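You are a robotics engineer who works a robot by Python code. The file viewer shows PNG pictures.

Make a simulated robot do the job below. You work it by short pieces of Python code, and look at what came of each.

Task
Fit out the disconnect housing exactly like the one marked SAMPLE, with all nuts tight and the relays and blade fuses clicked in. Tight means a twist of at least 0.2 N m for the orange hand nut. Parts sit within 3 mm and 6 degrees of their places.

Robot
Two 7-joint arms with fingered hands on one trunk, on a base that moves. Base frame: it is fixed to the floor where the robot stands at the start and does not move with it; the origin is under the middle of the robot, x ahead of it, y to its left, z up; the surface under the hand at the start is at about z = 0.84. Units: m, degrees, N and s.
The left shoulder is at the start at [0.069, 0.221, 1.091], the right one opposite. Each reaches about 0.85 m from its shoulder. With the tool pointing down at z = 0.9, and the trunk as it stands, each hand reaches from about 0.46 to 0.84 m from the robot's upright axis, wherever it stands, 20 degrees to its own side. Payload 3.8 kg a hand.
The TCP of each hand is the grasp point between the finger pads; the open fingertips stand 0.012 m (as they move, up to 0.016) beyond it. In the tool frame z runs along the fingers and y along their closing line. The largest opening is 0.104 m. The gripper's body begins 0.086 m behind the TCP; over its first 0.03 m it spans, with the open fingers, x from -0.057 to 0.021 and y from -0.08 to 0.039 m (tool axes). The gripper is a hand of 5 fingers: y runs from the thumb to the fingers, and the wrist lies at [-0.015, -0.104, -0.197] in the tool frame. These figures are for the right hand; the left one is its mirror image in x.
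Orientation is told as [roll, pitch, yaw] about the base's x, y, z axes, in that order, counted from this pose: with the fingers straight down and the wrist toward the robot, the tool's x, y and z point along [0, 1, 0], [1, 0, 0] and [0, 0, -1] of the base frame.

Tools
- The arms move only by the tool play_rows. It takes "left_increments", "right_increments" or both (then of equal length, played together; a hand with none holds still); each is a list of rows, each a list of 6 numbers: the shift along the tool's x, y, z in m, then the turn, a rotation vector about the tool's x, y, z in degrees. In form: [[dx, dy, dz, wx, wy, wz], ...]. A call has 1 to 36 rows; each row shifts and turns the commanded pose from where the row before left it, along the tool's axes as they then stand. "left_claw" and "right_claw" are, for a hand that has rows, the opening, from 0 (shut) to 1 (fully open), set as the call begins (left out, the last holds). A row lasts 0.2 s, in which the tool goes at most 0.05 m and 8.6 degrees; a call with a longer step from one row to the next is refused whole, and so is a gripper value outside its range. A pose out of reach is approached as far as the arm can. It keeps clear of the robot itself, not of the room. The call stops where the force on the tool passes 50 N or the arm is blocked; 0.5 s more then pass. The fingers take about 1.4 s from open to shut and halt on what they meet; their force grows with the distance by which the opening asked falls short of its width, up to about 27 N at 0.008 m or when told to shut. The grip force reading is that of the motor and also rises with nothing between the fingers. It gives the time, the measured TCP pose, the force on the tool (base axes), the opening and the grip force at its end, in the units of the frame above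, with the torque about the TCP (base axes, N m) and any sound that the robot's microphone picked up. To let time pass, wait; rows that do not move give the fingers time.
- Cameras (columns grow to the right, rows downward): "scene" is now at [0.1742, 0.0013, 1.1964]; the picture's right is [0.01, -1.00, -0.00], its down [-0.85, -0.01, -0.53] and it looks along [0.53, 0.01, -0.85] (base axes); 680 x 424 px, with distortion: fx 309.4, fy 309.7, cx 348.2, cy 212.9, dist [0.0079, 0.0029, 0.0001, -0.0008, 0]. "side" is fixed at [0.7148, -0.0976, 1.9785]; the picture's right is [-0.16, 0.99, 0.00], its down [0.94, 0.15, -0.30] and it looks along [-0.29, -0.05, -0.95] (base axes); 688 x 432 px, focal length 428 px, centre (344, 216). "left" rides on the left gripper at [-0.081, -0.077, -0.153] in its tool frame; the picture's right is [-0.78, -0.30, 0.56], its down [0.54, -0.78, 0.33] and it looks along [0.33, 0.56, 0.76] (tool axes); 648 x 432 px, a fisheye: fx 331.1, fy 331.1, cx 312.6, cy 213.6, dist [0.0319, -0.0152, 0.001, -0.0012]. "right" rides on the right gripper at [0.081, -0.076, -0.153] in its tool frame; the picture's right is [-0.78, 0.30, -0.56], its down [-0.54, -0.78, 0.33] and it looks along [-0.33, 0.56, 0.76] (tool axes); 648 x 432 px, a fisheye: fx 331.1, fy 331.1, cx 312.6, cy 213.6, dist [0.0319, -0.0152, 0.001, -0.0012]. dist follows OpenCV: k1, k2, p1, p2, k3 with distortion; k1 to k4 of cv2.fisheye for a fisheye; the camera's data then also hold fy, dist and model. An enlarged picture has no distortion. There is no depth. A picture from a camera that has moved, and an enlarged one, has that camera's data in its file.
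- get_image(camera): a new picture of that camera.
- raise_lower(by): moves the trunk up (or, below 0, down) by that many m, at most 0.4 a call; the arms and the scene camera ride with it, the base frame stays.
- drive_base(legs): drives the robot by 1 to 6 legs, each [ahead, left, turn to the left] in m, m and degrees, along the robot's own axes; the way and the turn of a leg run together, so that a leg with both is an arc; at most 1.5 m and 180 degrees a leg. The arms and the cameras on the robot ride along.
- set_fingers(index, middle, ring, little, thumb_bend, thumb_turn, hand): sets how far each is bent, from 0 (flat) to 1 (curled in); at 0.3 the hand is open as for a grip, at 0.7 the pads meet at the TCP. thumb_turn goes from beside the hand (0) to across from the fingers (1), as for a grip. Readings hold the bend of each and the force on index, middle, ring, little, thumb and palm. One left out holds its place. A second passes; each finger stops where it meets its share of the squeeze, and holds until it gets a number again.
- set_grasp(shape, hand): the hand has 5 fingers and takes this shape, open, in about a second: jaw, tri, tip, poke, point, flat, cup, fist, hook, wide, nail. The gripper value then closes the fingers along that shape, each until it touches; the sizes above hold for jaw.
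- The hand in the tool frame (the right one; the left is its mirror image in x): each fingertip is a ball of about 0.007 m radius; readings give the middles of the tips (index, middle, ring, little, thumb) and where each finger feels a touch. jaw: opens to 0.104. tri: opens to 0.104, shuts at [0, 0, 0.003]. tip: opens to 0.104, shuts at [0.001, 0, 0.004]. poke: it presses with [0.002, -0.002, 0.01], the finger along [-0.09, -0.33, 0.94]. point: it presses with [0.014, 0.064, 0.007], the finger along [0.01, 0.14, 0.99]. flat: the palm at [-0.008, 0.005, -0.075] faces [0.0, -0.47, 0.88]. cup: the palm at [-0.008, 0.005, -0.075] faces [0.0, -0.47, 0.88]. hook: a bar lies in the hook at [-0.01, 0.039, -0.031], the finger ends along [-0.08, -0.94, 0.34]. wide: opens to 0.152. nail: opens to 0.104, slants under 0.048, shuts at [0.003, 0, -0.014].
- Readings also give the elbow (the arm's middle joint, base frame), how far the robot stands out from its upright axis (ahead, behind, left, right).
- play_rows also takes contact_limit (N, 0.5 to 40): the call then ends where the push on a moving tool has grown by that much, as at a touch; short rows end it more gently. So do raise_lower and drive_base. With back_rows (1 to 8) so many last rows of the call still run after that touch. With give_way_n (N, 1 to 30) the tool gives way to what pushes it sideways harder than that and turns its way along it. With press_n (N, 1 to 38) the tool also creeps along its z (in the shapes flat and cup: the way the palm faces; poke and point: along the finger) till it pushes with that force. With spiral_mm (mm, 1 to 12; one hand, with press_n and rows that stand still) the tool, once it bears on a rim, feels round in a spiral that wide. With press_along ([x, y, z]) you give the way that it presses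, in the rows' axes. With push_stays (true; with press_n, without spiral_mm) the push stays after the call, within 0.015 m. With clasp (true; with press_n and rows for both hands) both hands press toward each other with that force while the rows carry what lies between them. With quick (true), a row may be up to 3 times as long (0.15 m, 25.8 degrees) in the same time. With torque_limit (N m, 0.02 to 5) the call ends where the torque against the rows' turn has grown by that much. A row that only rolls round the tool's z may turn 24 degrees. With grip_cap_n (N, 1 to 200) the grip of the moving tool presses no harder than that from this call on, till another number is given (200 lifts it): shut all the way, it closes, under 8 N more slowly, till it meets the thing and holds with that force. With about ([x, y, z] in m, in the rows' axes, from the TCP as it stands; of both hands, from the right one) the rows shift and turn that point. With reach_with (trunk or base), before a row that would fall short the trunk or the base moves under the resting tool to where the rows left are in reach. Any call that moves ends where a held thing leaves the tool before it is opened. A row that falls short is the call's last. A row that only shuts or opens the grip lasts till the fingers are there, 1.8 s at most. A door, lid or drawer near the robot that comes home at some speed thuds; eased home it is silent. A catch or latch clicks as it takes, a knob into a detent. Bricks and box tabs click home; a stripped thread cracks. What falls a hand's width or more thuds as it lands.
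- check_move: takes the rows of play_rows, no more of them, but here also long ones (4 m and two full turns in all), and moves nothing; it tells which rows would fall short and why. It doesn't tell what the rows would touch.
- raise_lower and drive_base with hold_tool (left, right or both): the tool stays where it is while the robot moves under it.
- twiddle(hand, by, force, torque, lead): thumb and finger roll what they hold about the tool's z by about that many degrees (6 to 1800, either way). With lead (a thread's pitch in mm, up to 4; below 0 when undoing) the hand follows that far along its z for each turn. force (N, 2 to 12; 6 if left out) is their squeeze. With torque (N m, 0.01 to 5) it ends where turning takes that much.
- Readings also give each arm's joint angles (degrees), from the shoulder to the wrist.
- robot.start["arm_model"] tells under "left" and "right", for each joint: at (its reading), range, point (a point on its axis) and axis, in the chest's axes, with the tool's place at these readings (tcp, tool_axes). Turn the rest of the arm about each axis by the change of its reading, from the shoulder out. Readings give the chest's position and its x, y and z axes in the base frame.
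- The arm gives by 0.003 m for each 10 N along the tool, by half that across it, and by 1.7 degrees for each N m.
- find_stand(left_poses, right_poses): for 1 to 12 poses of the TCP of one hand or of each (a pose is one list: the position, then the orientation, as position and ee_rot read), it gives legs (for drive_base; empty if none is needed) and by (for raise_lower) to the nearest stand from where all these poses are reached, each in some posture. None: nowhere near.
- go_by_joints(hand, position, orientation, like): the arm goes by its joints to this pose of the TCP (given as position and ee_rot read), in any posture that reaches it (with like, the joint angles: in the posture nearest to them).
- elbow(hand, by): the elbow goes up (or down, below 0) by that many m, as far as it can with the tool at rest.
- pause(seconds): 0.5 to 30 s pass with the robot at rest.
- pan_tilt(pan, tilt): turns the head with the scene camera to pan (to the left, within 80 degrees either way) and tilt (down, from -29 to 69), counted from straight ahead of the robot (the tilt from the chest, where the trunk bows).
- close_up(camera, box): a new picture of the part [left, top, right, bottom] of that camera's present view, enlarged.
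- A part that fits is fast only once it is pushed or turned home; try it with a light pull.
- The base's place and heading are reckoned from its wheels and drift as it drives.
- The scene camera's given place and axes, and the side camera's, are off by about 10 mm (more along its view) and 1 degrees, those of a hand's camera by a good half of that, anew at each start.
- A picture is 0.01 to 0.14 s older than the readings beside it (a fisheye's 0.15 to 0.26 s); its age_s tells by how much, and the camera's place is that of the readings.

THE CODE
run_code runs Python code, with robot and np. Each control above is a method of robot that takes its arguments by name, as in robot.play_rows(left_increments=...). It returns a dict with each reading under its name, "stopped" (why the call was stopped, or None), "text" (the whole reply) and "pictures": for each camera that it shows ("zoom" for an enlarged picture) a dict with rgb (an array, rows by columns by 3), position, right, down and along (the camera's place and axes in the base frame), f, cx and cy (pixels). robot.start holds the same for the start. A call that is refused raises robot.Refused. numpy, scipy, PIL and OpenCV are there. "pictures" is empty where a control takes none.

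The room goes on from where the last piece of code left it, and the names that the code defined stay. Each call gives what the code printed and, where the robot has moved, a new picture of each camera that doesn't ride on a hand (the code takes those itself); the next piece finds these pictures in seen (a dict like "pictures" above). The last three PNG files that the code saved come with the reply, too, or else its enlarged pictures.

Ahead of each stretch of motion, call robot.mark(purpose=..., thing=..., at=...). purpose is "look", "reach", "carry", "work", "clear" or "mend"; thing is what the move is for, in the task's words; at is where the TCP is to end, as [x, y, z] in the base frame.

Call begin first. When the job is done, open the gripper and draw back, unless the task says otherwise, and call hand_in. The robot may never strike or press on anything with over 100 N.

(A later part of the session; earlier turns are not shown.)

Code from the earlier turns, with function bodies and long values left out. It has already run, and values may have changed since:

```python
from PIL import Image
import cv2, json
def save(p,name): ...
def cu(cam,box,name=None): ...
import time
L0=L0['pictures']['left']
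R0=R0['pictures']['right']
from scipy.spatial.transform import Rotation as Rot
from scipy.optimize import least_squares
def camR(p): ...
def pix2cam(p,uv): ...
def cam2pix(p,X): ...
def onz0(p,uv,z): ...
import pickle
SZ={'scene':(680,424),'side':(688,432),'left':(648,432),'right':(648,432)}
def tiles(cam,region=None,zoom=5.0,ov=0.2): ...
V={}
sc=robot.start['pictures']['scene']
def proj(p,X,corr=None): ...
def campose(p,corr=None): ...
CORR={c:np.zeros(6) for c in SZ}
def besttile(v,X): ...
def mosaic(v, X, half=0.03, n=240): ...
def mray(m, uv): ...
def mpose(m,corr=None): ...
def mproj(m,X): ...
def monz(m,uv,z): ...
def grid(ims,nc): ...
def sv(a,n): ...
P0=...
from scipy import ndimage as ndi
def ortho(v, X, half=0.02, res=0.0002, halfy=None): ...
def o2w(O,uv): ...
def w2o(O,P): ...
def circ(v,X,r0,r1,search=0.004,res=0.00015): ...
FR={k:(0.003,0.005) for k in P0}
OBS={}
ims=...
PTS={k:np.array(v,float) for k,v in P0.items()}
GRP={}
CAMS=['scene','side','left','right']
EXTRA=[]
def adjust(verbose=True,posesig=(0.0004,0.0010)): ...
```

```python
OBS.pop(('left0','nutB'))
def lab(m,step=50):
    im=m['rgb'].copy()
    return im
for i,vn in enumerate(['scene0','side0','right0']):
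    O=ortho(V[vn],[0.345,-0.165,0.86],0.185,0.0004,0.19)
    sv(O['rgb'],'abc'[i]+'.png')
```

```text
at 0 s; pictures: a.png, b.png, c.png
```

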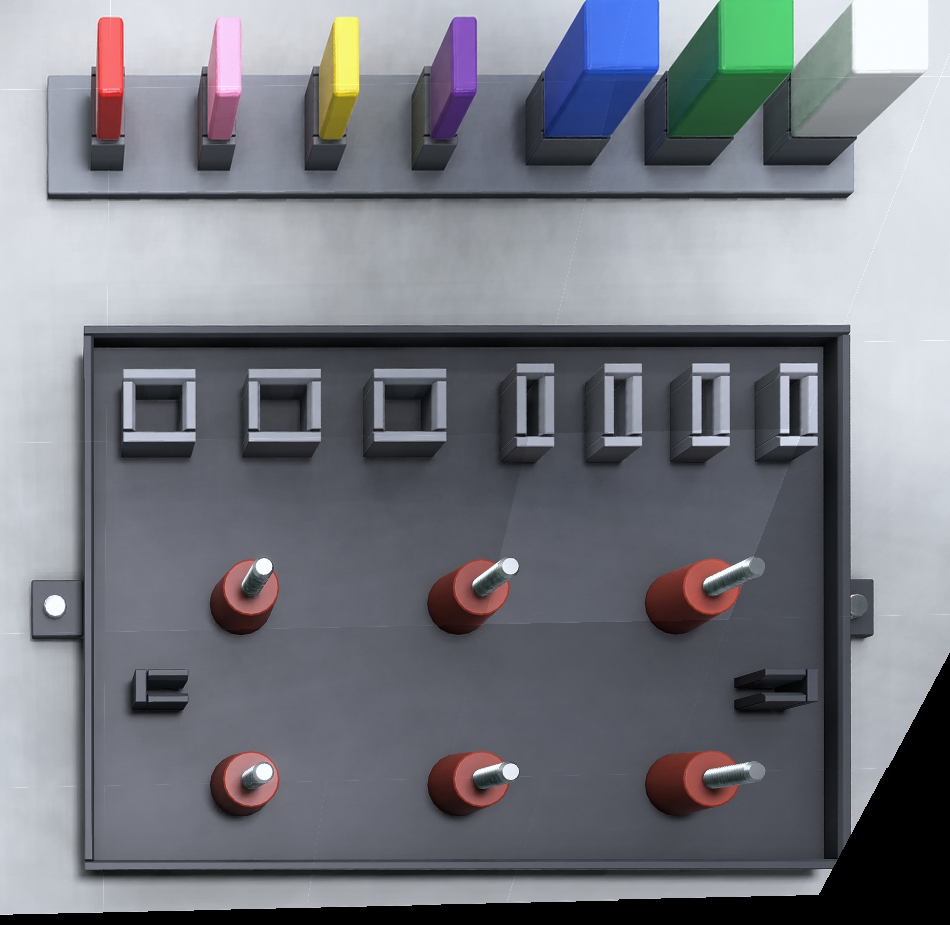

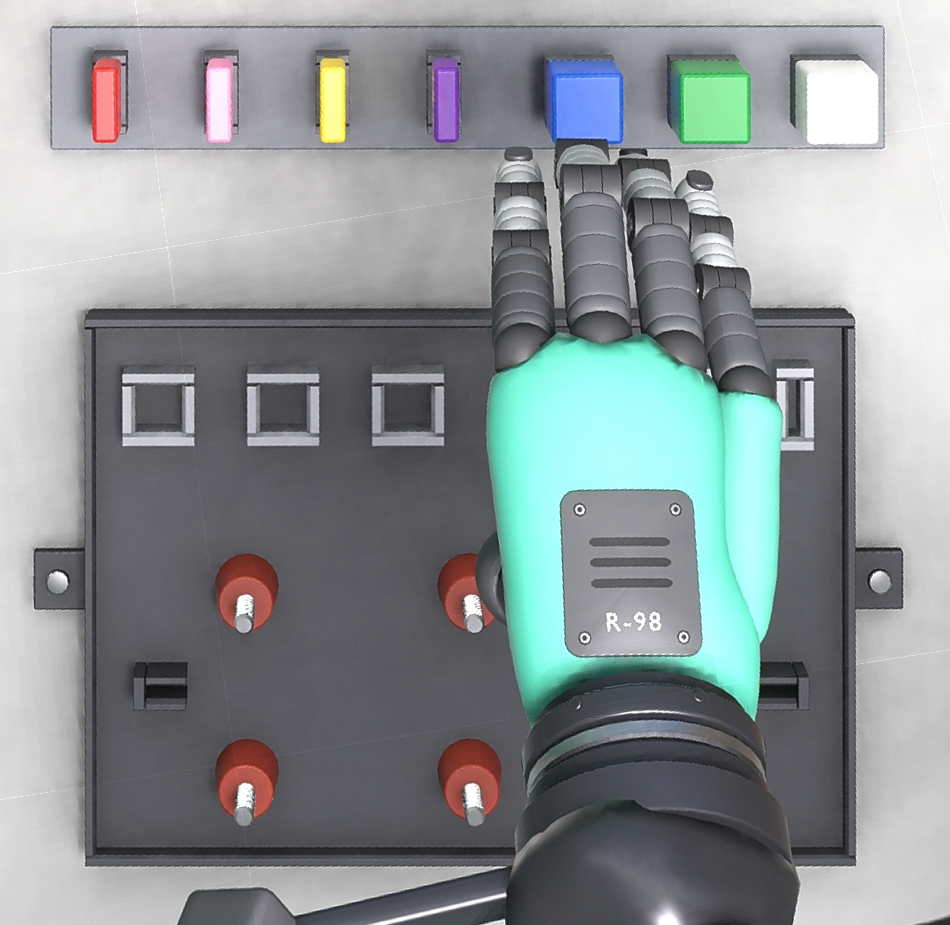

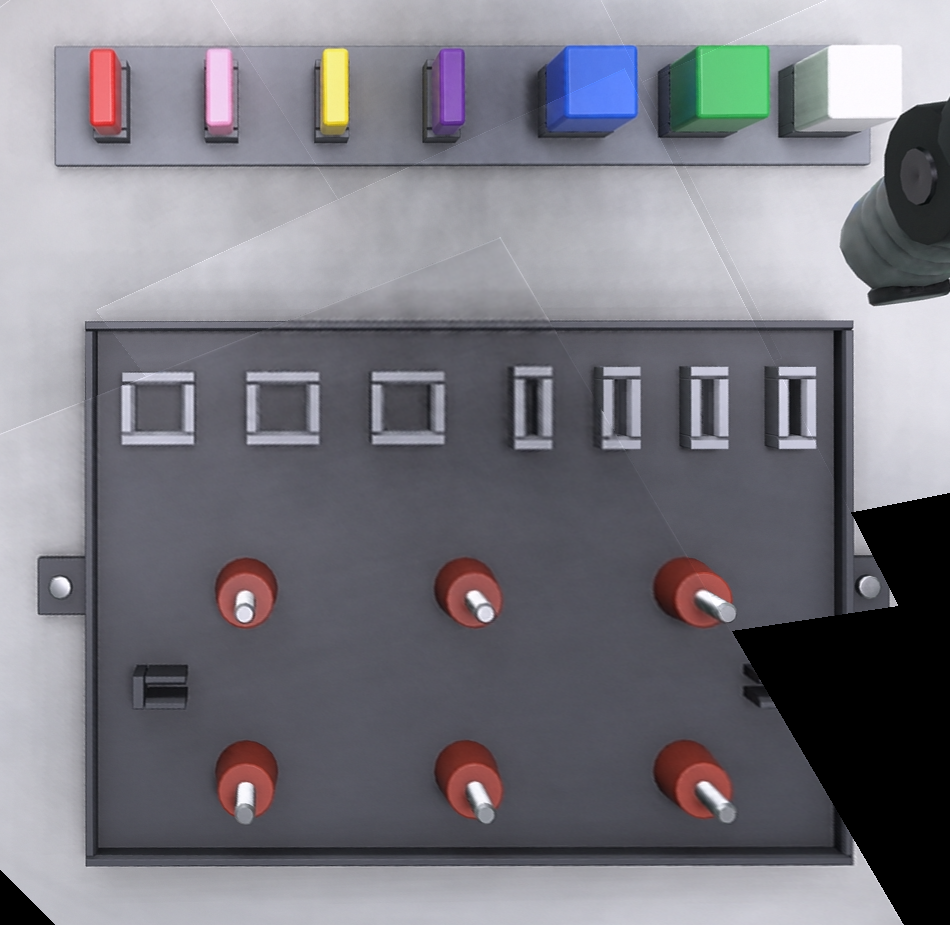

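```python
def tri(rays):
    A=np.zeros((3,3)); b=np.zeros(3)
    for o,d in rays:
        d=d/np.linalg.norm(d); M=np.eye(3)-np.outer(d,d); A+=M; b+=M@o
    X=np.linalg.solve(A,b)
    return X,[round(1000*np.linalg.norm(np.cross(X-o,d/np.linalg.norm(d))),2) for o,d in rays]
def oray(O,uv): return (O['o'],o2w(O,uv)-O['o'])
Os=[ortho(V[vn],[0.345,-0.165,0.86],0.185,0.0004,0.19) for vn in ['scene0','side0','right0']]
def T3(*uv): return tri([oray(O,u) for O,u in zip(Os,uv) if u is not None])
cl={'sFL':[(264,566),(244,624),(245,613)],'sFM':[(510,566),(474,624),(486,613)],'sFR':[(757,566),None,(727,613)],
'sNL':[(264,772),(244,817),(245,814)],'sNM':[(510,772),(474,817),(486,814)],'sNR':[(757,772),None,(727,814)],
'insFL':[(253,586),(246,604),(246,598)],'insNL':[(253,779),(246,792),(246,789)],
'sockA_fl':[(123,369),(123,374),(122,373)],'sockA_nr':[(196,442),(194,446),(194,444)],
'sockC_fl':[(374,369),(372,374),(372,373)],'sockC_nr':[(446,442),(444,446),(445,444)],
'f1_fl':[(516,364),None,(514,367)],'f1_nr':[(554,446),None,(552,449)],
'f4_fl':[(779,364),None,(778,367)],'f4_nr':[(818,446),(813,450),(816,449)],
'rim_fl':[(84,326),(85,322),(85,322)],'rim_nl':[(84,868),(85,865),(85,865)],'rim_fr':[(850,326),(855,322),(853,322)],
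'slotL_fl':[(135,670),(134,668),(133,666)],'slotL_nr':[(188,707),(187,709),(187,708)],
'red_n':[(112,92),(104,141),(102,125)],'red_f':[(112,18),(104,70),(102,50)],
'purp_n':[(465,92),(447,141),(453,125)],'blue_nl':[(587,70),(553,143),(565,118)],'blue_nr':[(659,70),(623,143),(637,118)],'green_nr':[(793,70),(750,143),(770,118)],'white_nr':[(928,70),(878,143),(902,118)],
'rack_nl':[(48,193),(51,148),(55,164)]}
for k,u in cl.items(): print(k,*T3(*u))
```

```text
sFL [ 0.2923 -0.0735  0.8908] [np.float64(0.11), np.float64(0.1), np.float64(0.06)]
sFM [ 0.2923 -0.1631  0.8909] [np.float64(0.13), np.float64(0.24), np.float64(0.18)]
sFR [ 0.2923 -0.2532  0.8907] [np.float64(0.1), np.float64(0.1)]
sNL [ 0.2173 -0.0735  0.8906] [np.float64(0.13), np.float64(0.15), np.float64(0.16)]
sNM [ 0.2173 -0.1631  0.8908] [np.float64(0.15), np.float64(0.26), np.float64(0.25)]
sNR [ 0.2173 -0.2533  0.8905] [np.float64(0.14), np.float64(0.14)]
insFL [ 0.2925 -0.0738  0.8697] [np.float64(0.41), np.float64(0.38), np.float64(0.62)]
insNL [ 0.2175 -0.0738  0.869 ] [np.float64(0.5), np.float64(0.31), np.float64(0.56)]
sockA_fl [ 0.381  -0.0242  0.8623] [np.float64(0.12), np.float64(0.21), np.float64(0.14)]
sockA_nr [ 0.3523 -0.0528  0.8619] [np.float64(0.3), np.float64(0.19), np.float64(0.27)]
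sockC_fl [ 0.381  -0.1237  0.8623] [np.float64(0.08), np.float64(0.11), np.float64(0.17)]
sockC_nr [ 0.3524 -0.1526  0.8618] [np.float64(0.08), np.float64(0.18), np.float64(0.24)]
f1_fl [ 0.3832 -0.1802  0.862 ] [np.float64(0.1), np.float64(0.1)]
f1_nr [ 0.3506 -0.1953  0.8621] [np.float64(0.08), np.float64(0.08)]
f4_fl [ 0.3833 -0.2853  0.8618] [np.float64(0.12), np.float64(0.12)]
f4_nr [ 0.3506 -0.3001  0.8623] [np.float64(0.2), np.float64(0.31), np.float64(0.18)]
rim_fl [ 0.4009 -0.0087  0.8582] [np.float64(0.14), np.float64(0.25), np.float64(0.31)]
rim_nl [ 0.1828 -0.0087  0.8576] [np.float64(0.04), np.float64(0.11), np.float64(0.07)]
rim_fr [ 0.401  -0.3172  0.8579] [np.float64(0.26), np.float64(0.37), np.float64(0.26)]
slotL_fl [ 0.2626 -0.0286  0.8586] [np.float64(0.61), np.float64(0.33), np.float64(0.78)]
slotL_nr [ 0.247  -0.0499  0.8612] [np.float64(0.13), np.float64(0.13), np.float64(0.17)]
red_n [ 0.477  -0.0184  0.8775] [np.float64(0.53), np.float64(0.53), np.float64(0.36)]
red_f [ 0.5053 -0.0184  0.8776] [np.float64(0.52), np.float64(0.45), np.float64(0.14)]
purp_n [ 0.4771 -0.1531  0.8773] [np.float64(0.2), np.float64(0.24), np.float64(0.41)]
blue_nl [ 0.478  -0.1942  0.8854] [np.float64(0.27), np.float64(0.28), np.float64(0.2)]
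blue_nr [ 0.4781 -0.2214  0.8852] [np.float64(0.14), np.float64(0.12), np.float64(0.23)]
green_nr [ 0.4781 -0.2712  0.8853] [np.float64(0.24), np.float64(0.18), np.float64(0.41)]
white_nr [ 0.4781 -0.3212  0.8853] [np.float64(0.18), np.float64(0.14), np.float64(0.31)]
rack_nl [0.467  0.0063 0.8423] [np.float64(0.08), np.float64(0.06), np.float64(0.11)]
at 0 s; pictures: none, as the robot has not moved
```

```python
Os=[ortho(V[vn],[0.66,0.03,0.85],0.13,0.0005,0.30) for vn in ['scene0','side0','left0']]
for O,n in zip(Os,'abc'): sv(O['rgb'],n+'.png')
```

```text
at 0 s; pictures: a.png, b.png, c.png
```

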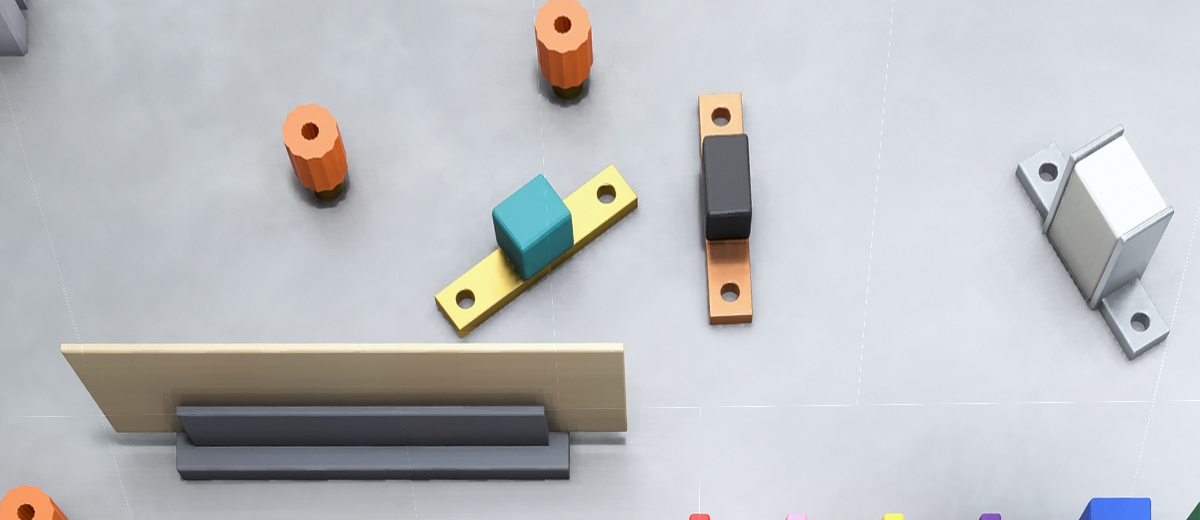

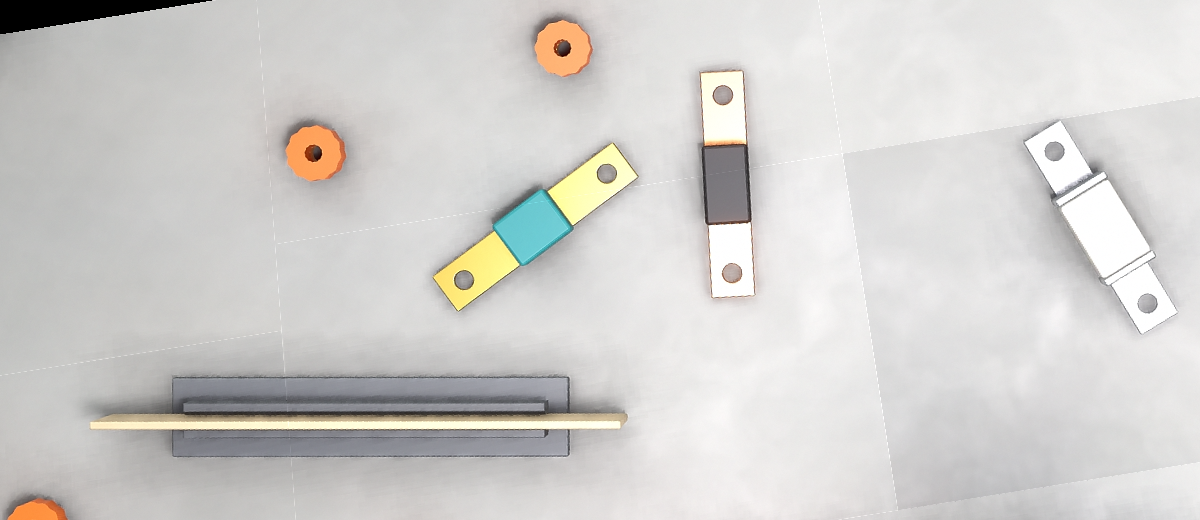

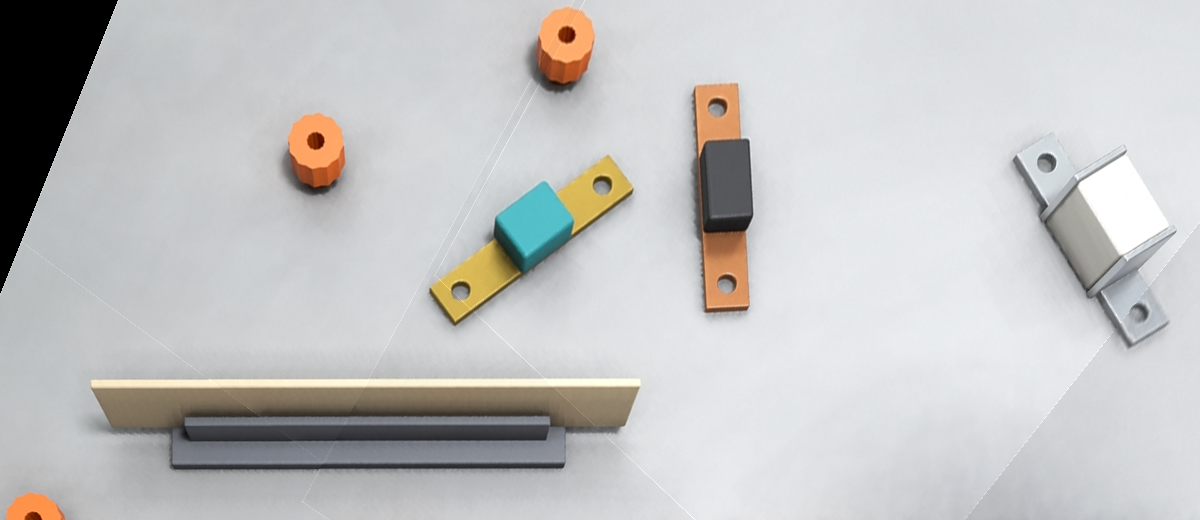

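```python
cl={'div_top_L_near':[(62,350),(91,428),(92,386)],'div_top_R_near':[(623,350),(620,428),(640,386)],'div_top_R_far':[(623,344),(620,421),(640,379)],
'div_bot_R':[(627,430),None,(625,425)],
'holder_top_Lnear':[(177,414),(183,438),(186,423)],'holder_base_Rnear':[(570,471),(569,456),(565,463)],
'teal_far':[(541,175),(541,190),(545,181)],'teal_left':[(492,211),(494,229),(495,219)],'teal_right':[(569,211),(572,226),(573,219)],
'blk_farL':[(703,135),(703,146),(705,140)],'blk_farR':[(747,134),(747,145),(750,139)],'blk_nearR':[(751,212),(750,222),(753,218)],
'wh_cap_far':[(1121,125),(1104,173),(1125,145)],'wh_cap_R':[(1173,208),(1155,254),(1177,229)],
'cB_corner':[(710,316),(712,297),(706,307)],'cB_corner2':[(752,315),(754,296),(749,306)],'cB_corner3':[(698,94),(700,72),(694,85)]}
for k,u in cl.items(): print(k,*T3(*u))
def P6(p,yaw=0): return list(map(float,p))+[0,0,float(yaw)]
H=[P6([.217,-.073,.89]),P6([.217,-.253,.89]),P6([.367,-.29,.87]),P6([.367,-.04,.87])]
for name,kw in [('R housing',dict(right_poses=H)),('R housing+rack',dict(right_poses=H+[P6([.49,-.31,.87]),P6([.49,-.02,.87])])),
 ('R white',dict(right_poses=[P6([.676,-.22,.85],-58)])),('R white2',dict(right_poses=[P6([.676,-.22,.85],122)])),('R cB',dict(right_poses=[P6([.698,-.033,.85],93)])),('L cB',dict(left_poses=[P6([.698,-.033,.85],-87)])),
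 ('L teal',dict(left_poses=[P6([.676,.063,.85],37)])),('R teal',dict(right_poses=[P6([.676,.063,.85],37)])),('L nutF',dict(left_poses=[P6([.766,.048,.85],-15)])),
 ('R housing+nutF',dict(right_poses=[P6([.217,-.073,.89],60),P6([.217,-.253,.89],60),P6([.766,.048,.85],15)])),
 ('L housing+nutF',dict(left_poses=[P6([.217,-.073,.89],-60),P6([.217,-.253,.89],-60),P6([.766,.048,.85],-15)]))]:
    r=robot.find_stand(**kw); print(name,r['text'])
```

```text
div_top_L_near [0.5795 0.2747 0.8787] [np.float64(0.06), np.float64(0.02), np.float64(0.07)]
div_top_R_near [0.5795 0.0169 0.8787] [np.float64(0.05), np.float64(0.05), np.float64(0.07)]
div_top_R_far [0.5828 0.0169 0.8784] [np.float64(0.06), np.float64(0.08), np.float64(0.09)]
div_bot_R [0.5799 0.0166 0.8457] [np.float64(0.1), np.float64(0.1)]
holder_top_Lnear [0.5724 0.2351 0.8597] [np.float64(0.37), np.float64(0.48), np.float64(0.55)]
holder_base_Rnear [0.5614 0.0462 0.8438] [np.float64(0.43), np.float64(0.24), np.float64(0.47)]
teal_far [0.6951 0.0585 0.8552] [np.float64(0.18), np.float64(0.21), np.float64(0.31)]
teal_left [0.6758 0.0825 0.856 ] [np.float64(0.11), np.float64(0.51), np.float64(0.5)]
teal_right [0.6771 0.0442 0.8548] [np.float64(0.73), np.float64(0.78), np.float64(0.3)]
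blk_farL [ 0.717  -0.0215  0.8535] [np.float64(0.2), np.float64(0.25), np.float64(0.07)]
blk_farR [ 0.7174 -0.0435  0.8536] [np.float64(0.42), np.float64(0.19), np.float64(0.24)]
blk_nearR [ 0.6789 -0.0452  0.8533] [np.float64(0.28), np.float64(0.19), np.float64(0.43)]
wh_cap_far [ 0.7036 -0.2205  0.8657] [np.float64(0.27), np.float64(0.2), np.float64(0.34)]
wh_cap_R [ 0.6635 -0.2456  0.8657] [np.float64(0.3), np.float64(0.22), np.float64(0.49)]
cB_corner [ 0.6412 -0.0254  0.8429] [np.float64(0.11), np.float64(0.2), np.float64(0.3)]
cB_corner2 [ 0.6416 -0.0468  0.8431] [np.float64(0.17), np.float64(0.14), np.float64(0.18)]
cB_corner3 [ 0.7543 -0.0193  0.8428] [np.float64(0.12), np.float64(0.16), np.float64(0.2)]
R housing legs: [[-0.075, 0.0, 0.0]]
by: 0.2
R housing+rack legs: [[-0.075, 0.0, 0.0], [0.0, 0.0, 15.0]]
by: 0.2
R white legs: [[0.075, 0.0, 0.0]]
by: 0.0
R white2 legs: [[0.0, -0.225, 0.0], [0.0, 0.0, 60.0]]
by: 0.0
R cB legs: [[0.0, 0.0, 60.0]]
by: 0.0
L cB legs: [[0.0, 0.0, -60.0]]
by: 0.0
L teal legs: [[0.075, 0.0, 0.0]]
by: 0.0
R teal legs: [[0.075, 0.0, 0.0]]
by: 0.0
L nutF legs: [[0.0, 0.0, -30.0]]
by: 0.0
R housing+nutF legs: [[-0.075, 0.15, 0.0], [0.0, 0.0, 60.0]]
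by: 0.0
L housing+nutF legs: [[0.0, 0.075, 0.0], [0.0, 0.0, -15.0]]
by: 0.0
at 0 s; pictures: scene, side
```

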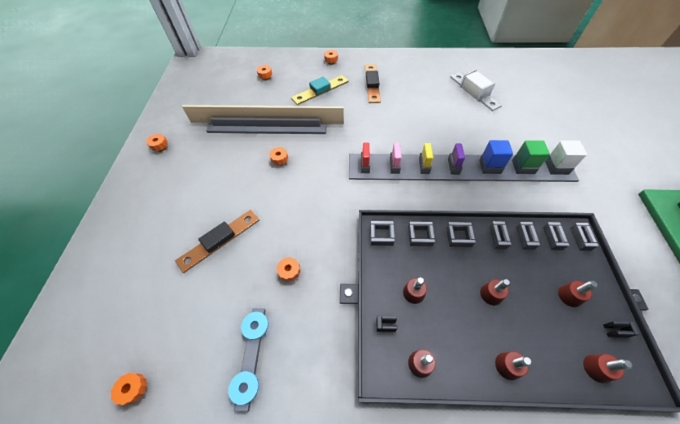

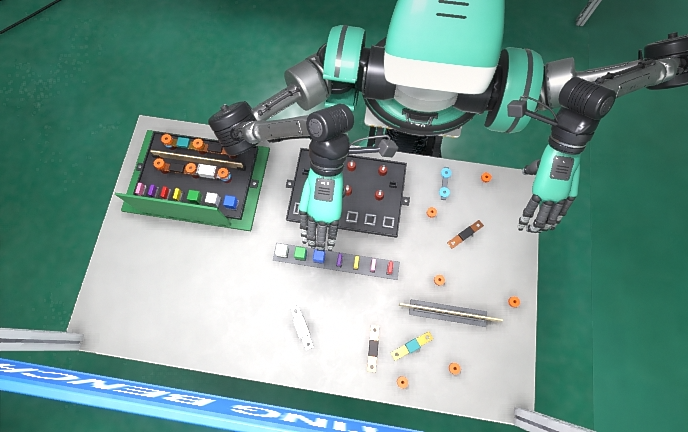

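```python
robot.mark(purpose='look',thing='the housing marked SAMPLE',at=[0.4687,-0.1639,1.1556])
r=robot.pan_tilt(pan=-55,tilt=35); print(r['text'])
S1=robot.get_image(camera='scene')['pictures']['scene']
print({k:(v if k!='rgb' else v.shape) for k,v in S1.items()})
```

```text
t: 1.6
left_position: [0.377, 0.2096, 1.1835]
left_ee_rot: [0.0, -0.1, 0.1]
left_ft_force: [1.2, -1.4, 0.7]
left_ft_torque: [0.0, 0.02, -0.03]
left_width: 0.1035
left_gripper_force: 0.1
left_shape: jaw
left_bend: [0.3, 0.3, 0.3, 0.3, 0.3, 0.97]
left_finger forces: [0.0, 0.0, 0.0, 0.0, 0.0, 0.0]
left_fingertips: [[-0.0063, 0.0574, 0.0026], [0.0118, 0.0592, 0.0038], [0.0281, 0.0596, -0.0006], [0.0434, 0.0573, -0.0194], [-0.0001, -0.059, 0.0016]]
left_joint angles: [16.8, 121.2, 45.5, 122.0, 116.8, -83.7, 50.5]
left_elbow: [0.0759, 0.4609, 1.2622]
right_position: [0.4687, -0.1639, 1.1556]
right_ee_rot: [0.0, 0.0, 0.0]
right_ft_force: [0.7, -0.4, 0.5]
right_ft_torque: [0.0, -0.03, 0.0]
right_width: 0.1035
right_gripper_force: 0.2
right_shape: jaw
right_bend: [0.3, 0.3, 0.3, 0.3, 0.3, 0.97]
right_finger forces: [0.0, 0.0, 0.0, 0.0, 0.1, 0.0]
right_fingertips: [[0.0056, 0.058, 0.0031], [-0.011, 0.0597, 0.0041], [-0.0282, 0.0587, 0.0006], [-0.043, 0.0564, -0.019], [0.0006, -0.0587, 0.0016]]
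right_joint angles: [107.5, 44.5, -47.6, 111.7, -104.8, 115.0, -124.4]
right_elbow: [0.2911, -0.4083, 1.1345]
trunk travel left (down, up): [-0.175, 0.281]
robot x, y, heading: [-0.0019, -0.0023, 0.0]
stands out: [0.545, 0.316, 0.538, 0.489]
chest position: [0.0299, 0.0014, 1.0994]
chest axes: [[0.9785, 0.0, -0.2061], [0.0, 1.0, 0.0], [0.2061, 0.0, 0.9785]]
head pan, tilt: [-54.9, 35.1]
{'position': array([ 0.1452, -0.0821,  1.221 ]), 'right': array([-0.8006, -0.575 ,  0.1686]), 'down': array([-0.492 ,  0.4702, -0.7327]), 'along': array([ 0.342 , -0.6696, -0.6593]), 'f': 309.4, 'cx': 348.2, 'cy': 212.9, 'fy': 309.7, 'dist': array([ 0.0079,  0.0029,  0.0001, -0.0008,  0.    ]), 'model': 'radial', 'age_s': 0.031, 'rgb': (424, 680, 3)}
at 2 s; pictures: scene, side
```

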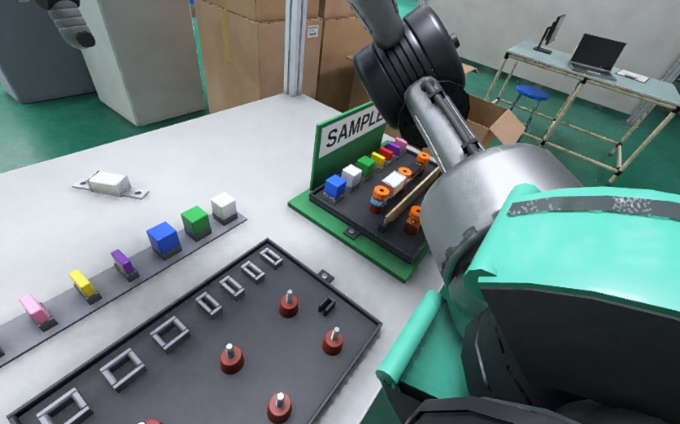

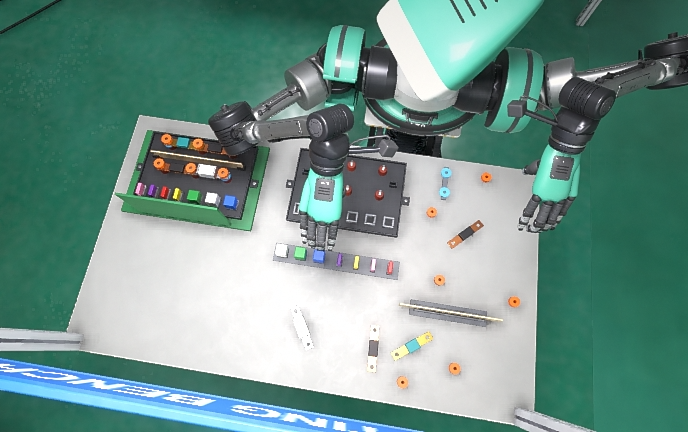

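```python
cu('scene',[300,120,450,260],'a.png')
cu('scene',[355,170,440,240],'b.png')
cu('scene',[365,135,445,195],'c.png')
V['scene1']=dict(cam='scene',tiles=tiles('scene',[0,110,450,424]),full=S1)
```

```text
at 2 s; pictures: a.png, b.png, c.png
```

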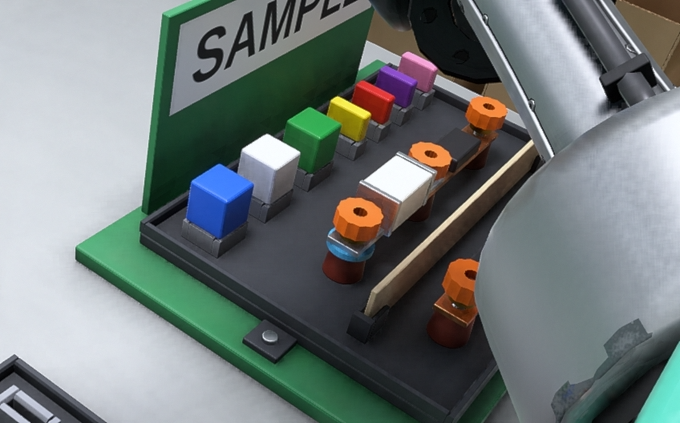

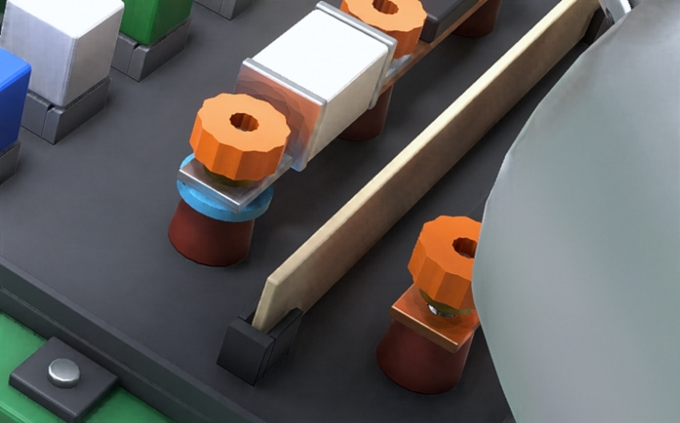

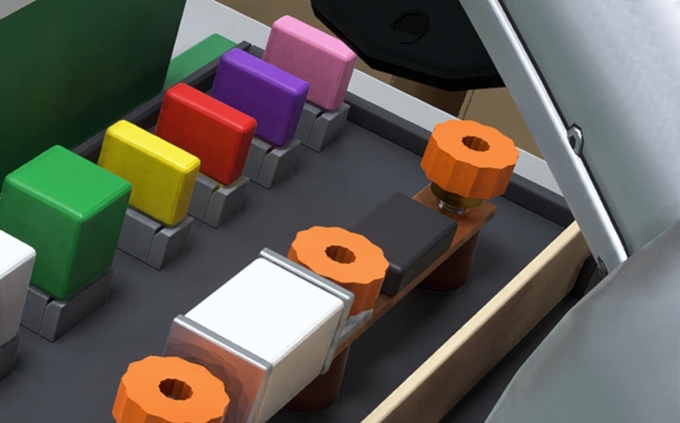

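```python
for k,(x,y) in dict(sFL=(.2923,-.0735),sFM=(.2923,-.1631),sFR=(.2923,-.2532),sNL=(.2173,-.0735),sNM=(.2173,-.1631),sNR=(.2173,-.2532)).items():
    PTS[k]=np.array([x,y,.8907]); GRP[k]='stud'; FR[k]=(0.003,0.0042)
PTS['scR']=np.array([0.292,-0.3295,0.8468]); FR['scR']=(0.004,0.0046); GRP['scR']=GRP['scL']='scr'
for k in PTS:
    if k.startswith('nut'): FR[k]=(0.004,0.0046)
    if GRP.get(k)=='link': FR[k]=(0.0047,0.0053)
FR['scL']=(0.004,0.0046)
def observe(vn,keys,search=0.002,minscore=4.5,show=None):
    ims=[]
    for k in keys:
        c=circ(V[vn],PTS[k],*FR[k],search=search)
        if c is None: continue
        ok=c['score']>minscore
        if ok: OBS[(vn,k)]=c
        im=c['im'].copy(); cv2.putText(im,k+(' %.1f'%c['score']),(2,12),0,0.42,(255,0,255) if ok else (255,0,0),1); cv2.putText(im,'%.1f %.1f'%tuple(1000*(c['P']-PTS[k])[:2]),(2,104),0,0.42,(255,255,0),1); ims.append(im)
    if show and ims: sv(grid(ims,9),show)
    return ims
ims=[]
ST=['sFL','sFM','sFR','sNL','sNM','sNR']
for vn in ['scene0','side0','right0','scene1']: ims+=observe(vn,ST+['scR'],0.003)
ims+=observe('scene1',['wh1','wh2'],0.006)
sv(grid(ims,9),'a.png')
Os=[ortho(V[vn],[0.29,-0.59,0.89],0.13,0.0004,0.19) for vn in ['scene1','side0']]
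sv(Os[0]['rgb'],'b.png'); sv(Os[1]['rgb'],'c.png')
```

```text
at 2 s; pictures: a.png, b.png, c.png
```

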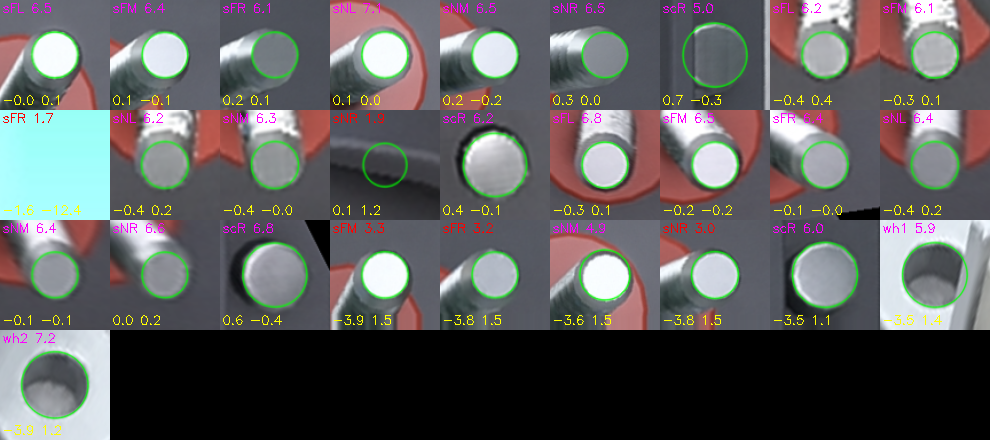

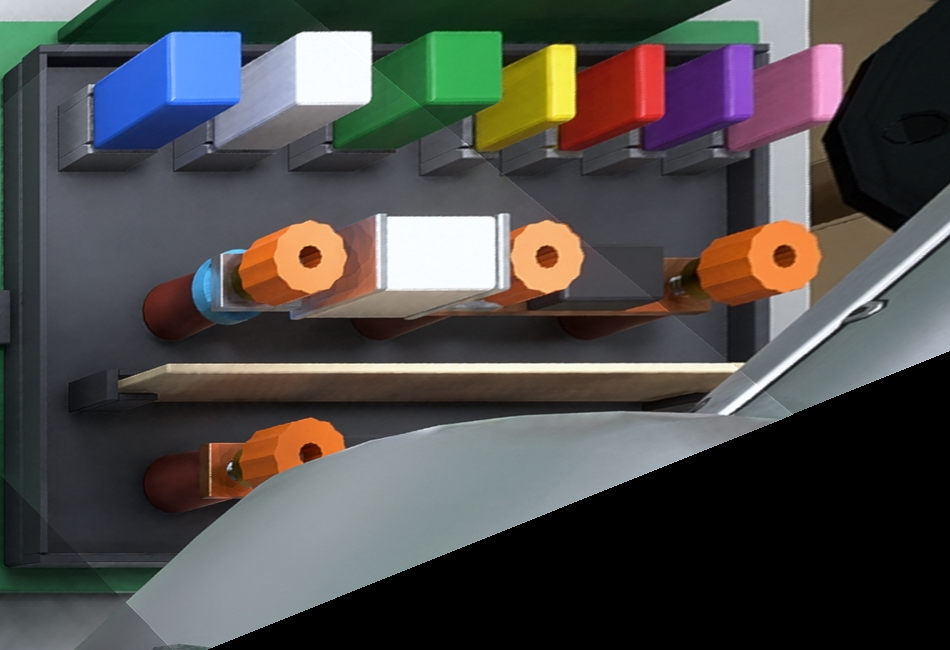

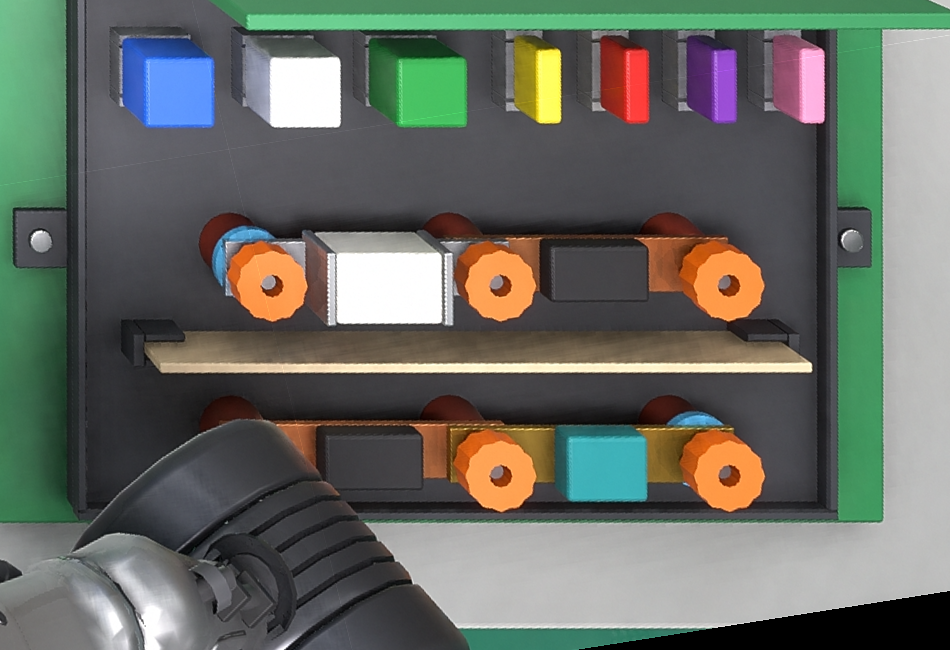

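```python
for k in ST: FR[k]=(0.0029,0.0035)
OBS.pop(('scene0','scR'))
observe('scene1',ST+['scR','wh2'],0.006,show='a.png')
W=adjust()
print({k:(v[:3]*1000).round(2).tolist()+np.degrees(v[3:]).round(3).tolist() for k,v in W.items()})
for k in PTS: print(k,PTS[k])
print(np.linalg.norm(PTS['sFL']-PTS['sFR']),np.linalg.norm(PTS['sFL']-PTS['sNL']))
AM=robot.start['arm_model']
def fk(hand,q,pts=False):
    m=AM[hand]; R=np.eye(3); t=np.zeros(3); out=[]; axs=[]
    for i in range(7):
        p=np.array(m['point'][i]); a=np.array(m['axis'][i]); a=a/np.linalg.norm(a)
        out.append(R@p+t); axs.append(R@a)
        Ri=Rot.from_rotvec(a*np.radians(q[i]-m['at'][i])).as_matrix()
        t=R@(p-Ri@p)+t; R=R@Ri
    P=R@np.array(m['tcp'])+t; T=R@np.array(m['tool_axes']).T
    return (P,T,np.array(out),np.array(axs)) if pts else (P,T)
R0T=np.array([[0,1,0],[1,0,0],[0,0,-1]],float).T
def rpy2R(e): return Rot.from_euler('xyz',e,degrees=True).as_matrix()@R0T
def R2rpy(R): return Rot.from_matrix(R@R0T.T).as_euler('xyz',degrees=True)
st=robot.start
Cc=np.array(st['chest axes']).T; cp=np.array(st['chest position'])
for h in('left','right'):
    P,T=fk(h,st[h+'_joint angles']); print(h,Cc@P+cp,st[h+'_position'],R2rpy(Cc@T))
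```

```text
scene [-1.1 -5.4 -6. ] [ 0.06 -0.46 -0.2 ]
side [-2.4 -2.9 -0.9] [-0.08 -0.06  0.23]
left [-1.1  5.7  0.7] [ 0.54 -0.31  0.51]
right [-5.4 -3.9  1.4] [-0.05  0.38 -0.37]
{'link': np.float64(0.8407), 'nut': np.float64(0.855), 'scr': np.float64(0.8444), 'stud': np.float64(0.8889), 'w': np.float64(0.8489)}
rms mm 0.05723953638725771 worst [(('side0', 'cA1'), np.float64(0.12)), (('right0', 'sNM'), np.float64(0.12)), (('left0', 'cA2'), np.float64(0.11)), (('side0', 'sNM'), np.float64(0.11)), (('side0', 'cA2'), np.float64(0.1))]
sig nutA [1.4149 1.8851 5.7511]
{'left0': [-0.01, 0.05, 0.0, 0.009, -0.006, 0.009], 'right0': [-0.04, -0.03, 0.01, -0.001, 0.007, -0.007], 'scene0': [0.05, 0.05, -0.05, -0.0, -0.005, 0.008], 'scene1': [-0.05, -0.06, 0.04, 0.001, 0.002, -0.009], 'side0': [-0.01, -0.01, -0.0, -0.001, -0.0, 0.002]}
nutA [0.1895 0.2236 0.855 ]
nutB [0.3174 0.0806 0.855 ]
nutC [0.5014 0.1184 0.855 ]
nutD [0.5278 0.3155 0.855 ]
nutE [0.7149 0.1755 0.855 ]
nutF [0.7671 0.0513 0.855 ]
w1 [0.1919 0.1106 0.8489]
w2 [0.2519 0.1105 0.8489]
cA1 [0.331  0.2128 0.8407]
cA2 [0.3933 0.1479 0.8407]
t1 [0.6508 0.1031 0.8407]
t2 [0.7044 0.031  0.8407]
cB1 [ 0.654  -0.0322  0.8407]
cB2 [ 0.7438 -0.0278  0.8407]
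wh1 [ 0.7152 -0.195   0.8407]
wh2 [ 0.6383 -0.2418  0.8407]
scL [0.292  0.0075 0.8444]
sFL [ 0.2917 -0.0694  0.8889]
sFM [ 0.2916 -0.1595  0.8889]
sFR [ 0.2915 -0.2495  0.8889]
sNL [ 0.2166 -0.0693  0.8889]
sNM [ 0.2166 -0.1593  0.8889]
sNR [ 0.2165 -0.2493  0.8889]
scR [ 0.2917 -0.3265  0.8444]
0.18003352736310113 0.07509736884245097
left [0.376  0.2107 1.1842] [0.3771, 0.2096, 1.1835] [ 0.0166 -0.0295  0.0418]
right [ 0.4689 -0.162   1.1571] [0.4687, -0.1639, 1.1556] [-0.0573  0.0412  0.0193]
at 2 s; pictures: a.png
```

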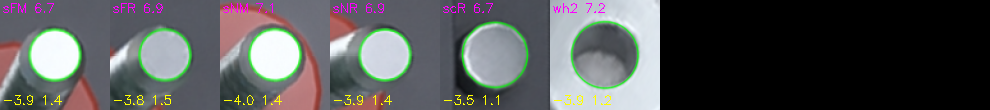

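```python
LIM=np.array(AM['right']['range'],float)
def rodr(a,t):
    K=np.array([[0,-a[2],a[1]],[a[2],0,-a[0]],[-a[1],a[0],0]]); return np.eye(3)+np.sin(t)*K+(1-np.cos(t))*K@K
_m={h:(np.array(AM[h]['point']),np.array(AM[h]['axis'])/np.linalg.norm(AM[h]['axis'],axis=1,keepdims=True),np.array(AM[h]['at']),np.array(AM[h]['tcp']),np.array(AM[h]['tool_axes']).T) for h in AM}
def fk(hand,q,pts=False):
    p,a,at,tcp,TA=_m[hand]; R=np.eye(3); t=np.zeros(3); out=np.zeros((7,3)); axs=np.zeros((7,3)); d=np.radians(np.asarray(q)-at)
    for i in range(7):
        out[i]=R@p[i]+t; axs[i]=R@a[i]; Ri=rodr(a[i],d[i]); t=R@(p[i]-Ri@p[i])+t; R=R@Ri
    return (R@tcp+t,R@TA,out,axs) if pts else (R@tcp+t,R@TA)
def ik(hand,P,T,q0,chest,iters=60,marg=3,center=0.0):
    cp,Cc=chest; Pc=Cc.T@(P-cp); Tc=Cc.T@T; q=np.array(q0,float); lo,hi=LIM[:,0]+marg,LIM[:,1]-marg; q=np.clip(q,lo,hi)
    for it in range(iters):
        p,R,o,a=fk(hand,q,True); E=Tc@R.T
        e=np.r_[Pc-p,0.3*Rot.from_matrix(E).as_rotvec()]
        if np.linalg.norm(e)<3e-4: return q,True
        J=np.r_[np.cross(a,p-o).T,0.3*a.T]; free=np.ones(7,bool)
        for _ in range(3):
            Jf=J*free; dq=np.degrees(Jf.T@np.linalg.solve(Jf@Jf.T+1e-4*np.eye(6),e))
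            bad=free&(((q>=hi)&(dq>0))|((q<=lo)&(dq<0)))
            if not bad.any(): break
            free&=~bad
        dq*=min(1,25/(np.abs(dq).max()+1e-9)); q=np.clip(q+dq,lo,hi)
    return q,False
CH0=(np.array(st['chest position']),np.array(st['chest axes']).T)
def chest_at(dx,dy=0,th=0,ch=CH0):
    Rz=Rot.from_euler('z',th,degrees=True).as_matrix(); return (Rz@ch[0]+[dx,dy,0],Rz@ch[1])
rng=np.random.default_rng(0)
def sols(hand,P,yaw,chest,n=12):
    out=[]
    for i in range(n):
        q,ok=ik(hand,np.array(P,float),rpy2R([0,0,yaw]),rng.uniform(LIM[:,0],LIM[:,1]),chest)
        if ok: out.append(q)
    return out
t0=time.time()
for h,P,yaw in [('right',[.677,-.218,.86],-58.7),('right',[.677,-.218,.86],31.3),('right',[.699,-.03,.855],92.8),('right',[.699,-.03,.855],2.8),('left',[.699,-.03,.855],-87.2),('left',[.678,.067,.855],36.6),('left',[.678,.067,.855],-53.4),('left',[.767,.051,.855],-15),('right',[.767,.051,.855],20),('left',[.715,.175,.855],0),('right',[.217,-.114,.9],0),('right',[.217,-.114,.9],90)]:
    S=sols(h,P,yaw,CH0); print(h,P,yaw,len(S))
    for q in S[:4]: print('    ',q.round(0),(CH0[1]@fk(h,q,True)[2][3]+CH0[0]).round(2))
print(time.time()-t0)
```

```text
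right [0.677, -0.218, 0.86] -58.7 5
     [  77.   21.  -53.   68. -161.  104.  -96.] [ 0.33 -0.3   0.99]
     [  77.   21.  -53.   68. -161.  104.  -96.] [ 0.33 -0.3   0.99]
     [  82.   24.  -63.   68. -152.  102.  -91.] [ 0.34 -0.31  1.01]
     [ 115.   23. -119.   68. -106.   81.  -74.] [ 0.34 -0.31  1.14]
right [0.677, -0.218, 0.86] 31.3 7
     [-59. 139.  52.  74. -61.  35. 169.] [ 0.3  -0.39  1.15]
     [127. -20. 140.  74.  94.  53.  92.] [ 0.33 -0.14  1.19]
     [ 84.  44. -68.  74.  79. -59.  -6.] [ 0.29 -0.4   1.03]
     [ 59.  18. -11.  74.  38. -85. -22.] [ 0.29 -0.3   0.92]
right [0.699, -0.03, 0.855] 92.8 0
right [0.699, -0.03, 0.855] 2.8 4
     [ 122.    7. -135.   65.   94.  -40.   61.] [ 0.35 -0.23  1.17]
     [ 125.    4. -140.   65.  -79.   36. -120.] [ 0.35 -0.22  1.19]
     [ 111.   14. -112.   65.   74.  -52.   59.] [ 0.36 -0.27  1.12]
     [ 115.   12. -120.   65.   80.  -48.   60.] [ 0.36 -0.26  1.14]
left [0.699, -0.03, 0.855] -87.2 0
left [0.678, 0.067, 0.855] 36.6 3
     [ 61. -20.  -9.  64. -36. -92.  48.] [0.29 0.12 0.94]
     [ 97.  12. -89.  64.  49. -87.  90.] [0.36 0.26 1.07]
     [ 61. -18. -12.  64. -33. -93.  49.] [0.3  0.13 0.93]
left [0.678, 0.067, 0.855] -53.4 4
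     [ 69.   9. -27.  61.  49. -80. -31.] [0.33 0.25 0.96]
     [ 65. -13.   8.  61.  14. -90. -48.] [0.32 0.16 0.95]
     [ 97.  26. -88.  61. -80.  53. 157.] [0.34 0.32 1.07]
     [  78.   19.  -50.   61. -111.   70.  155.] [0.33 0.3  0.99]
left [0.767, 0.051, 0.855] -15 7
     [ 85. -19.  27.  28. 155.  61. 169.] [0.34 0.14 1.03]
     [ 87.  -3. -40.  28.  34. -60.   6.] [0.36 0.19 1.04]
     [  92.    1.  -65.   28. -123.   56. -169.] [0.36 0.2  1.05]
     [ 108.   -1. -131.   28.  -57.   41. -169.] [0.36 0.19 1.1 ]
right [0.767, 0.051, 0.855] 20 0
left [0.715, 0.175, 0.855] 0 5
     [ 69.  20. -36.  69.  28. -77.  24.] [0.32 0.3  0.96]
     [ 101.   33.  -95.   69. -114.   56. -135.] [0.33 0.36 1.08]
     [ 63. -17.  17.  69. -20. -79. -10.] [0.31 0.15 0.94]
     [  93.   33.  -82.   69. -122.   61. -138.] [0.33 0.36 1.06]
right [0.217, -0.114, 0.9] 0 0
right [0.217, -0.114, 0.9] 90 0
4.972308874130249
at 2 s; pictures: none, as the robot has not moved
```

```python
S=dict(r)   # latest readings
def pose(h,s=None):
    s=s or S; return np.array(s[h+'_position'],float),rpy2R(s[h+'_ee_rot'])
def row(P0_,R0_,P1,R1): return list(map(float,np.r_[R0_.T@(P1-P0_),np.degrees(Rot.from_matrix(R0_.T@R1).as_rotvec())]))
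def chk(h,*wps):
    P,R=pose(h); rows=[]
    for p,e in wps:
        R1=rpy2R([0,0,e] if np.isscalar(e) else e); rows.append(row(P,R,np.array(p,float),R1)); P,R=np.array(p,float),R1
    return robot.check_move(**{h+'_increments':rows})
for x in (0.76,0.80,0.84,0.88,0.92):
    print(x,chk('left',([x,0.2,0.86],0))['text'])
print(chk('right',([.677,-.218,.95],-58.7),([.677,-.218,.86],-58.7))['text'])
print(chk('right',([.699,-.03,.95],92.8),([.699,-.03,.855],92.8))['text'])
print(chk('right',([.699,-.03,.95],2.8),([.699,-.03,.855],2.8))['text'])
print(chk('left',([.699,-.03,.95],2.8),([.699,-.03,.855],2.8))['text'])
print(chk('left',([.699,-.03,.95],-87.2),([.699,-.03,.855],-87.2))['text'])
print(chk('left',([.678,.067,.95],36.6),([.678,.067,.855],36.6))['text'])
print(chk('left',([.767,.051,.95],-15),([.767,.051,.855],-15))['text'])
```

```text
0.76 left hand would fall short: row 1 (row 1: joint 1, 2 at its end (1 is at the shoulder); short by 0.046 m and 0.0 degrees; another posture of the arm reaches the last pose; with reach_with the robot looks for a place from which the rows are in reach)
left fingertips at the last pose, as now bent (base frame): [[0.817, 0.194, 0.857], [0.818, 0.211, 0.856], [0.819, 0.228, 0.86], [0.816, 0.243, 0.879], [0.7, 0.2, 0.858]]
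0.8 left hand would fall short: row 1 (row 1: joint 1, 2 at its end (1 is at the shoulder); short by 0.091 m and 0.0 degrees; the last pose is in reach with the trunk moved by -0.15 m; with reach_with the robot looks for a place from which the rows are in reach)
left fingertips at the last pose, as now bent (base frame): [[0.857, 0.194, 0.857], [0.858, 0.211, 0.856], [0.859, 0.228, 0.86], [0.856, 0.243, 0.879], [0.74, 0.2, 0.858]]
0.84 left hand would fall short: row 1 (row 1: joint 1, 2 at its end (1 is at the shoulder); short by 0.136 m and 0.0 degrees; the last pose is in reach with the trunk moved by -0.15 m; with reach_with the robot looks for a place from which the rows are in reach)
left fingertips at the last pose, as now bent (base frame): [[0.897, 0.194, 0.857], [0.898, 0.211, 0.856], [0.899, 0.228, 0.86], [0.896, 0.243, 0.879], [0.78, 0.2, 0.858]]
0.88 left hand would fall short: row 1 (row 1: joint 1, 2 at its end (1 is at the shoulder); short by 0.18 m and 0.0 degrees; no clear posture reaches the last pose from here; it does with the base 0.1 m ahead and 0.0 to the left and the trunk moved by -0.15; with reach_with the robot looks for a place from which the rows are in reach)
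left fingertips at the last pose, as now bent (base frame): [[0.937, 0.193, 0.857], [0.938, 0.21, 0.856], [0.939, 0.227, 0.86], [0.936, 0.242, 0.879], [0.82, 0.2, 0.858]]
0.92 left hand would fall short: row 1 (row 1: joint 1, 2 at its end (1 is at the shoulder); short by 0.224 m and 0.0 degrees; no clear posture reaches the last pose from here; it does with the base 0.2 m ahead and 0.0 to the left; with reach_with the robot looks for a place from which the rows are in reach)
left fingertips at the last pose, as now bent (base frame): [[0.977, 0.194, 0.857], [0.978, 0.211, 0.856], [0.979, 0.228, 0.86], [0.976, 0.243, 0.879], [0.86, 0.2, 0.858]]
every row is in reach
right fingertips at the last pose, as now bent (base frame): [[0.713, -0.264, 0.858], [0.698, -0.274, 0.857], [0.684, -0.283, 0.861], [0.67, -0.289, 0.88], [0.647, -0.167, 0.859]]
right hand would fall short: row 1, 2 (row 1: joint 7 at its end (1 is at the shoulder); short by 0.178 m and 49.0 degrees; the last pose is in reach with the trunk moved by -0.1 m; with reach_with the robot looks for a place from which the rows are in reach)
right fingertips at the last pose, as now bent (base frame): [[0.69, 0.028, 0.853], [0.707, 0.03, 0.852], [0.724, 0.031, 0.856], [0.739, 0.029, 0.875], [0.702, -0.089, 0.854]]
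every row is in reach
right fingertips at the last pose, as now bent (base frame): [[0.757, -0.021, 0.853], [0.759, -0.038, 0.852], [0.759, -0.055, 0.856], [0.758, -0.07, 0.875], [0.64, -0.033, 0.854]]
left hand would fall short: row 1, 2 (row 1: joint 2 at its end (1 is at the shoulder); short by 0.175 m and 1.0 degrees; another posture of the arm reaches the last pose; with reach_with the robot looks for a place from which the rows are in reach)
left fingertips at the last pose, as now bent (base frame): [[0.756, -0.034, 0.852], [0.756, -0.017, 0.851], [0.756, 0.0, 0.855], [0.753, 0.015, 0.874], [0.639, -0.033, 0.853]]
left hand would fall short: row 1, 2 (row 1: joint 2 at its end (1 is at the shoulder); short by 0.141 m and 27.0 degrees; the last pose is in reach with the trunk moved by -0.1 m; with reach_with the robot looks for a place from which the rows are in reach)
left fingertips at the last pose, as now bent (base frame): [[0.695, -0.089, 0.852], [0.712, -0.089, 0.851], [0.729, -0.089, 0.855], [0.744, -0.085, 0.874], [0.695, 0.029, 0.853]]
left hand would fall short: row 1, 2 (row 1: joint 2 at its end (1 is at the shoulder); short by 0.121 m and 11.0 degrees; another posture of the arm reaches the last pose; with reach_with the robot looks for a place from which the rows are in reach)
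left fingertips at the last pose, as now bent (base frame): [[0.727, 0.096, 0.852], [0.718, 0.111, 0.851], [0.708, 0.125, 0.855], [0.697, 0.135, 0.874], [0.629, 0.032, 0.853]]
left hand would fall short: row 1, 2 (row 1: joint 2 at its end (1 is at the shoulder); short by 0.138 m and 4.0 degrees; another posture of the arm reaches the last pose; with reach_with the robot looks for a place from which the rows are in reach)
left fingertips at the last pose, as now bent (base frame): [[0.82, 0.03, 0.852], [0.826, 0.046, 0.851], [0.831, 0.062, 0.855], [0.832, 0.077, 0.874], [0.709, 0.066, 0.853]]
at 2 s; pictures: scene, side
```

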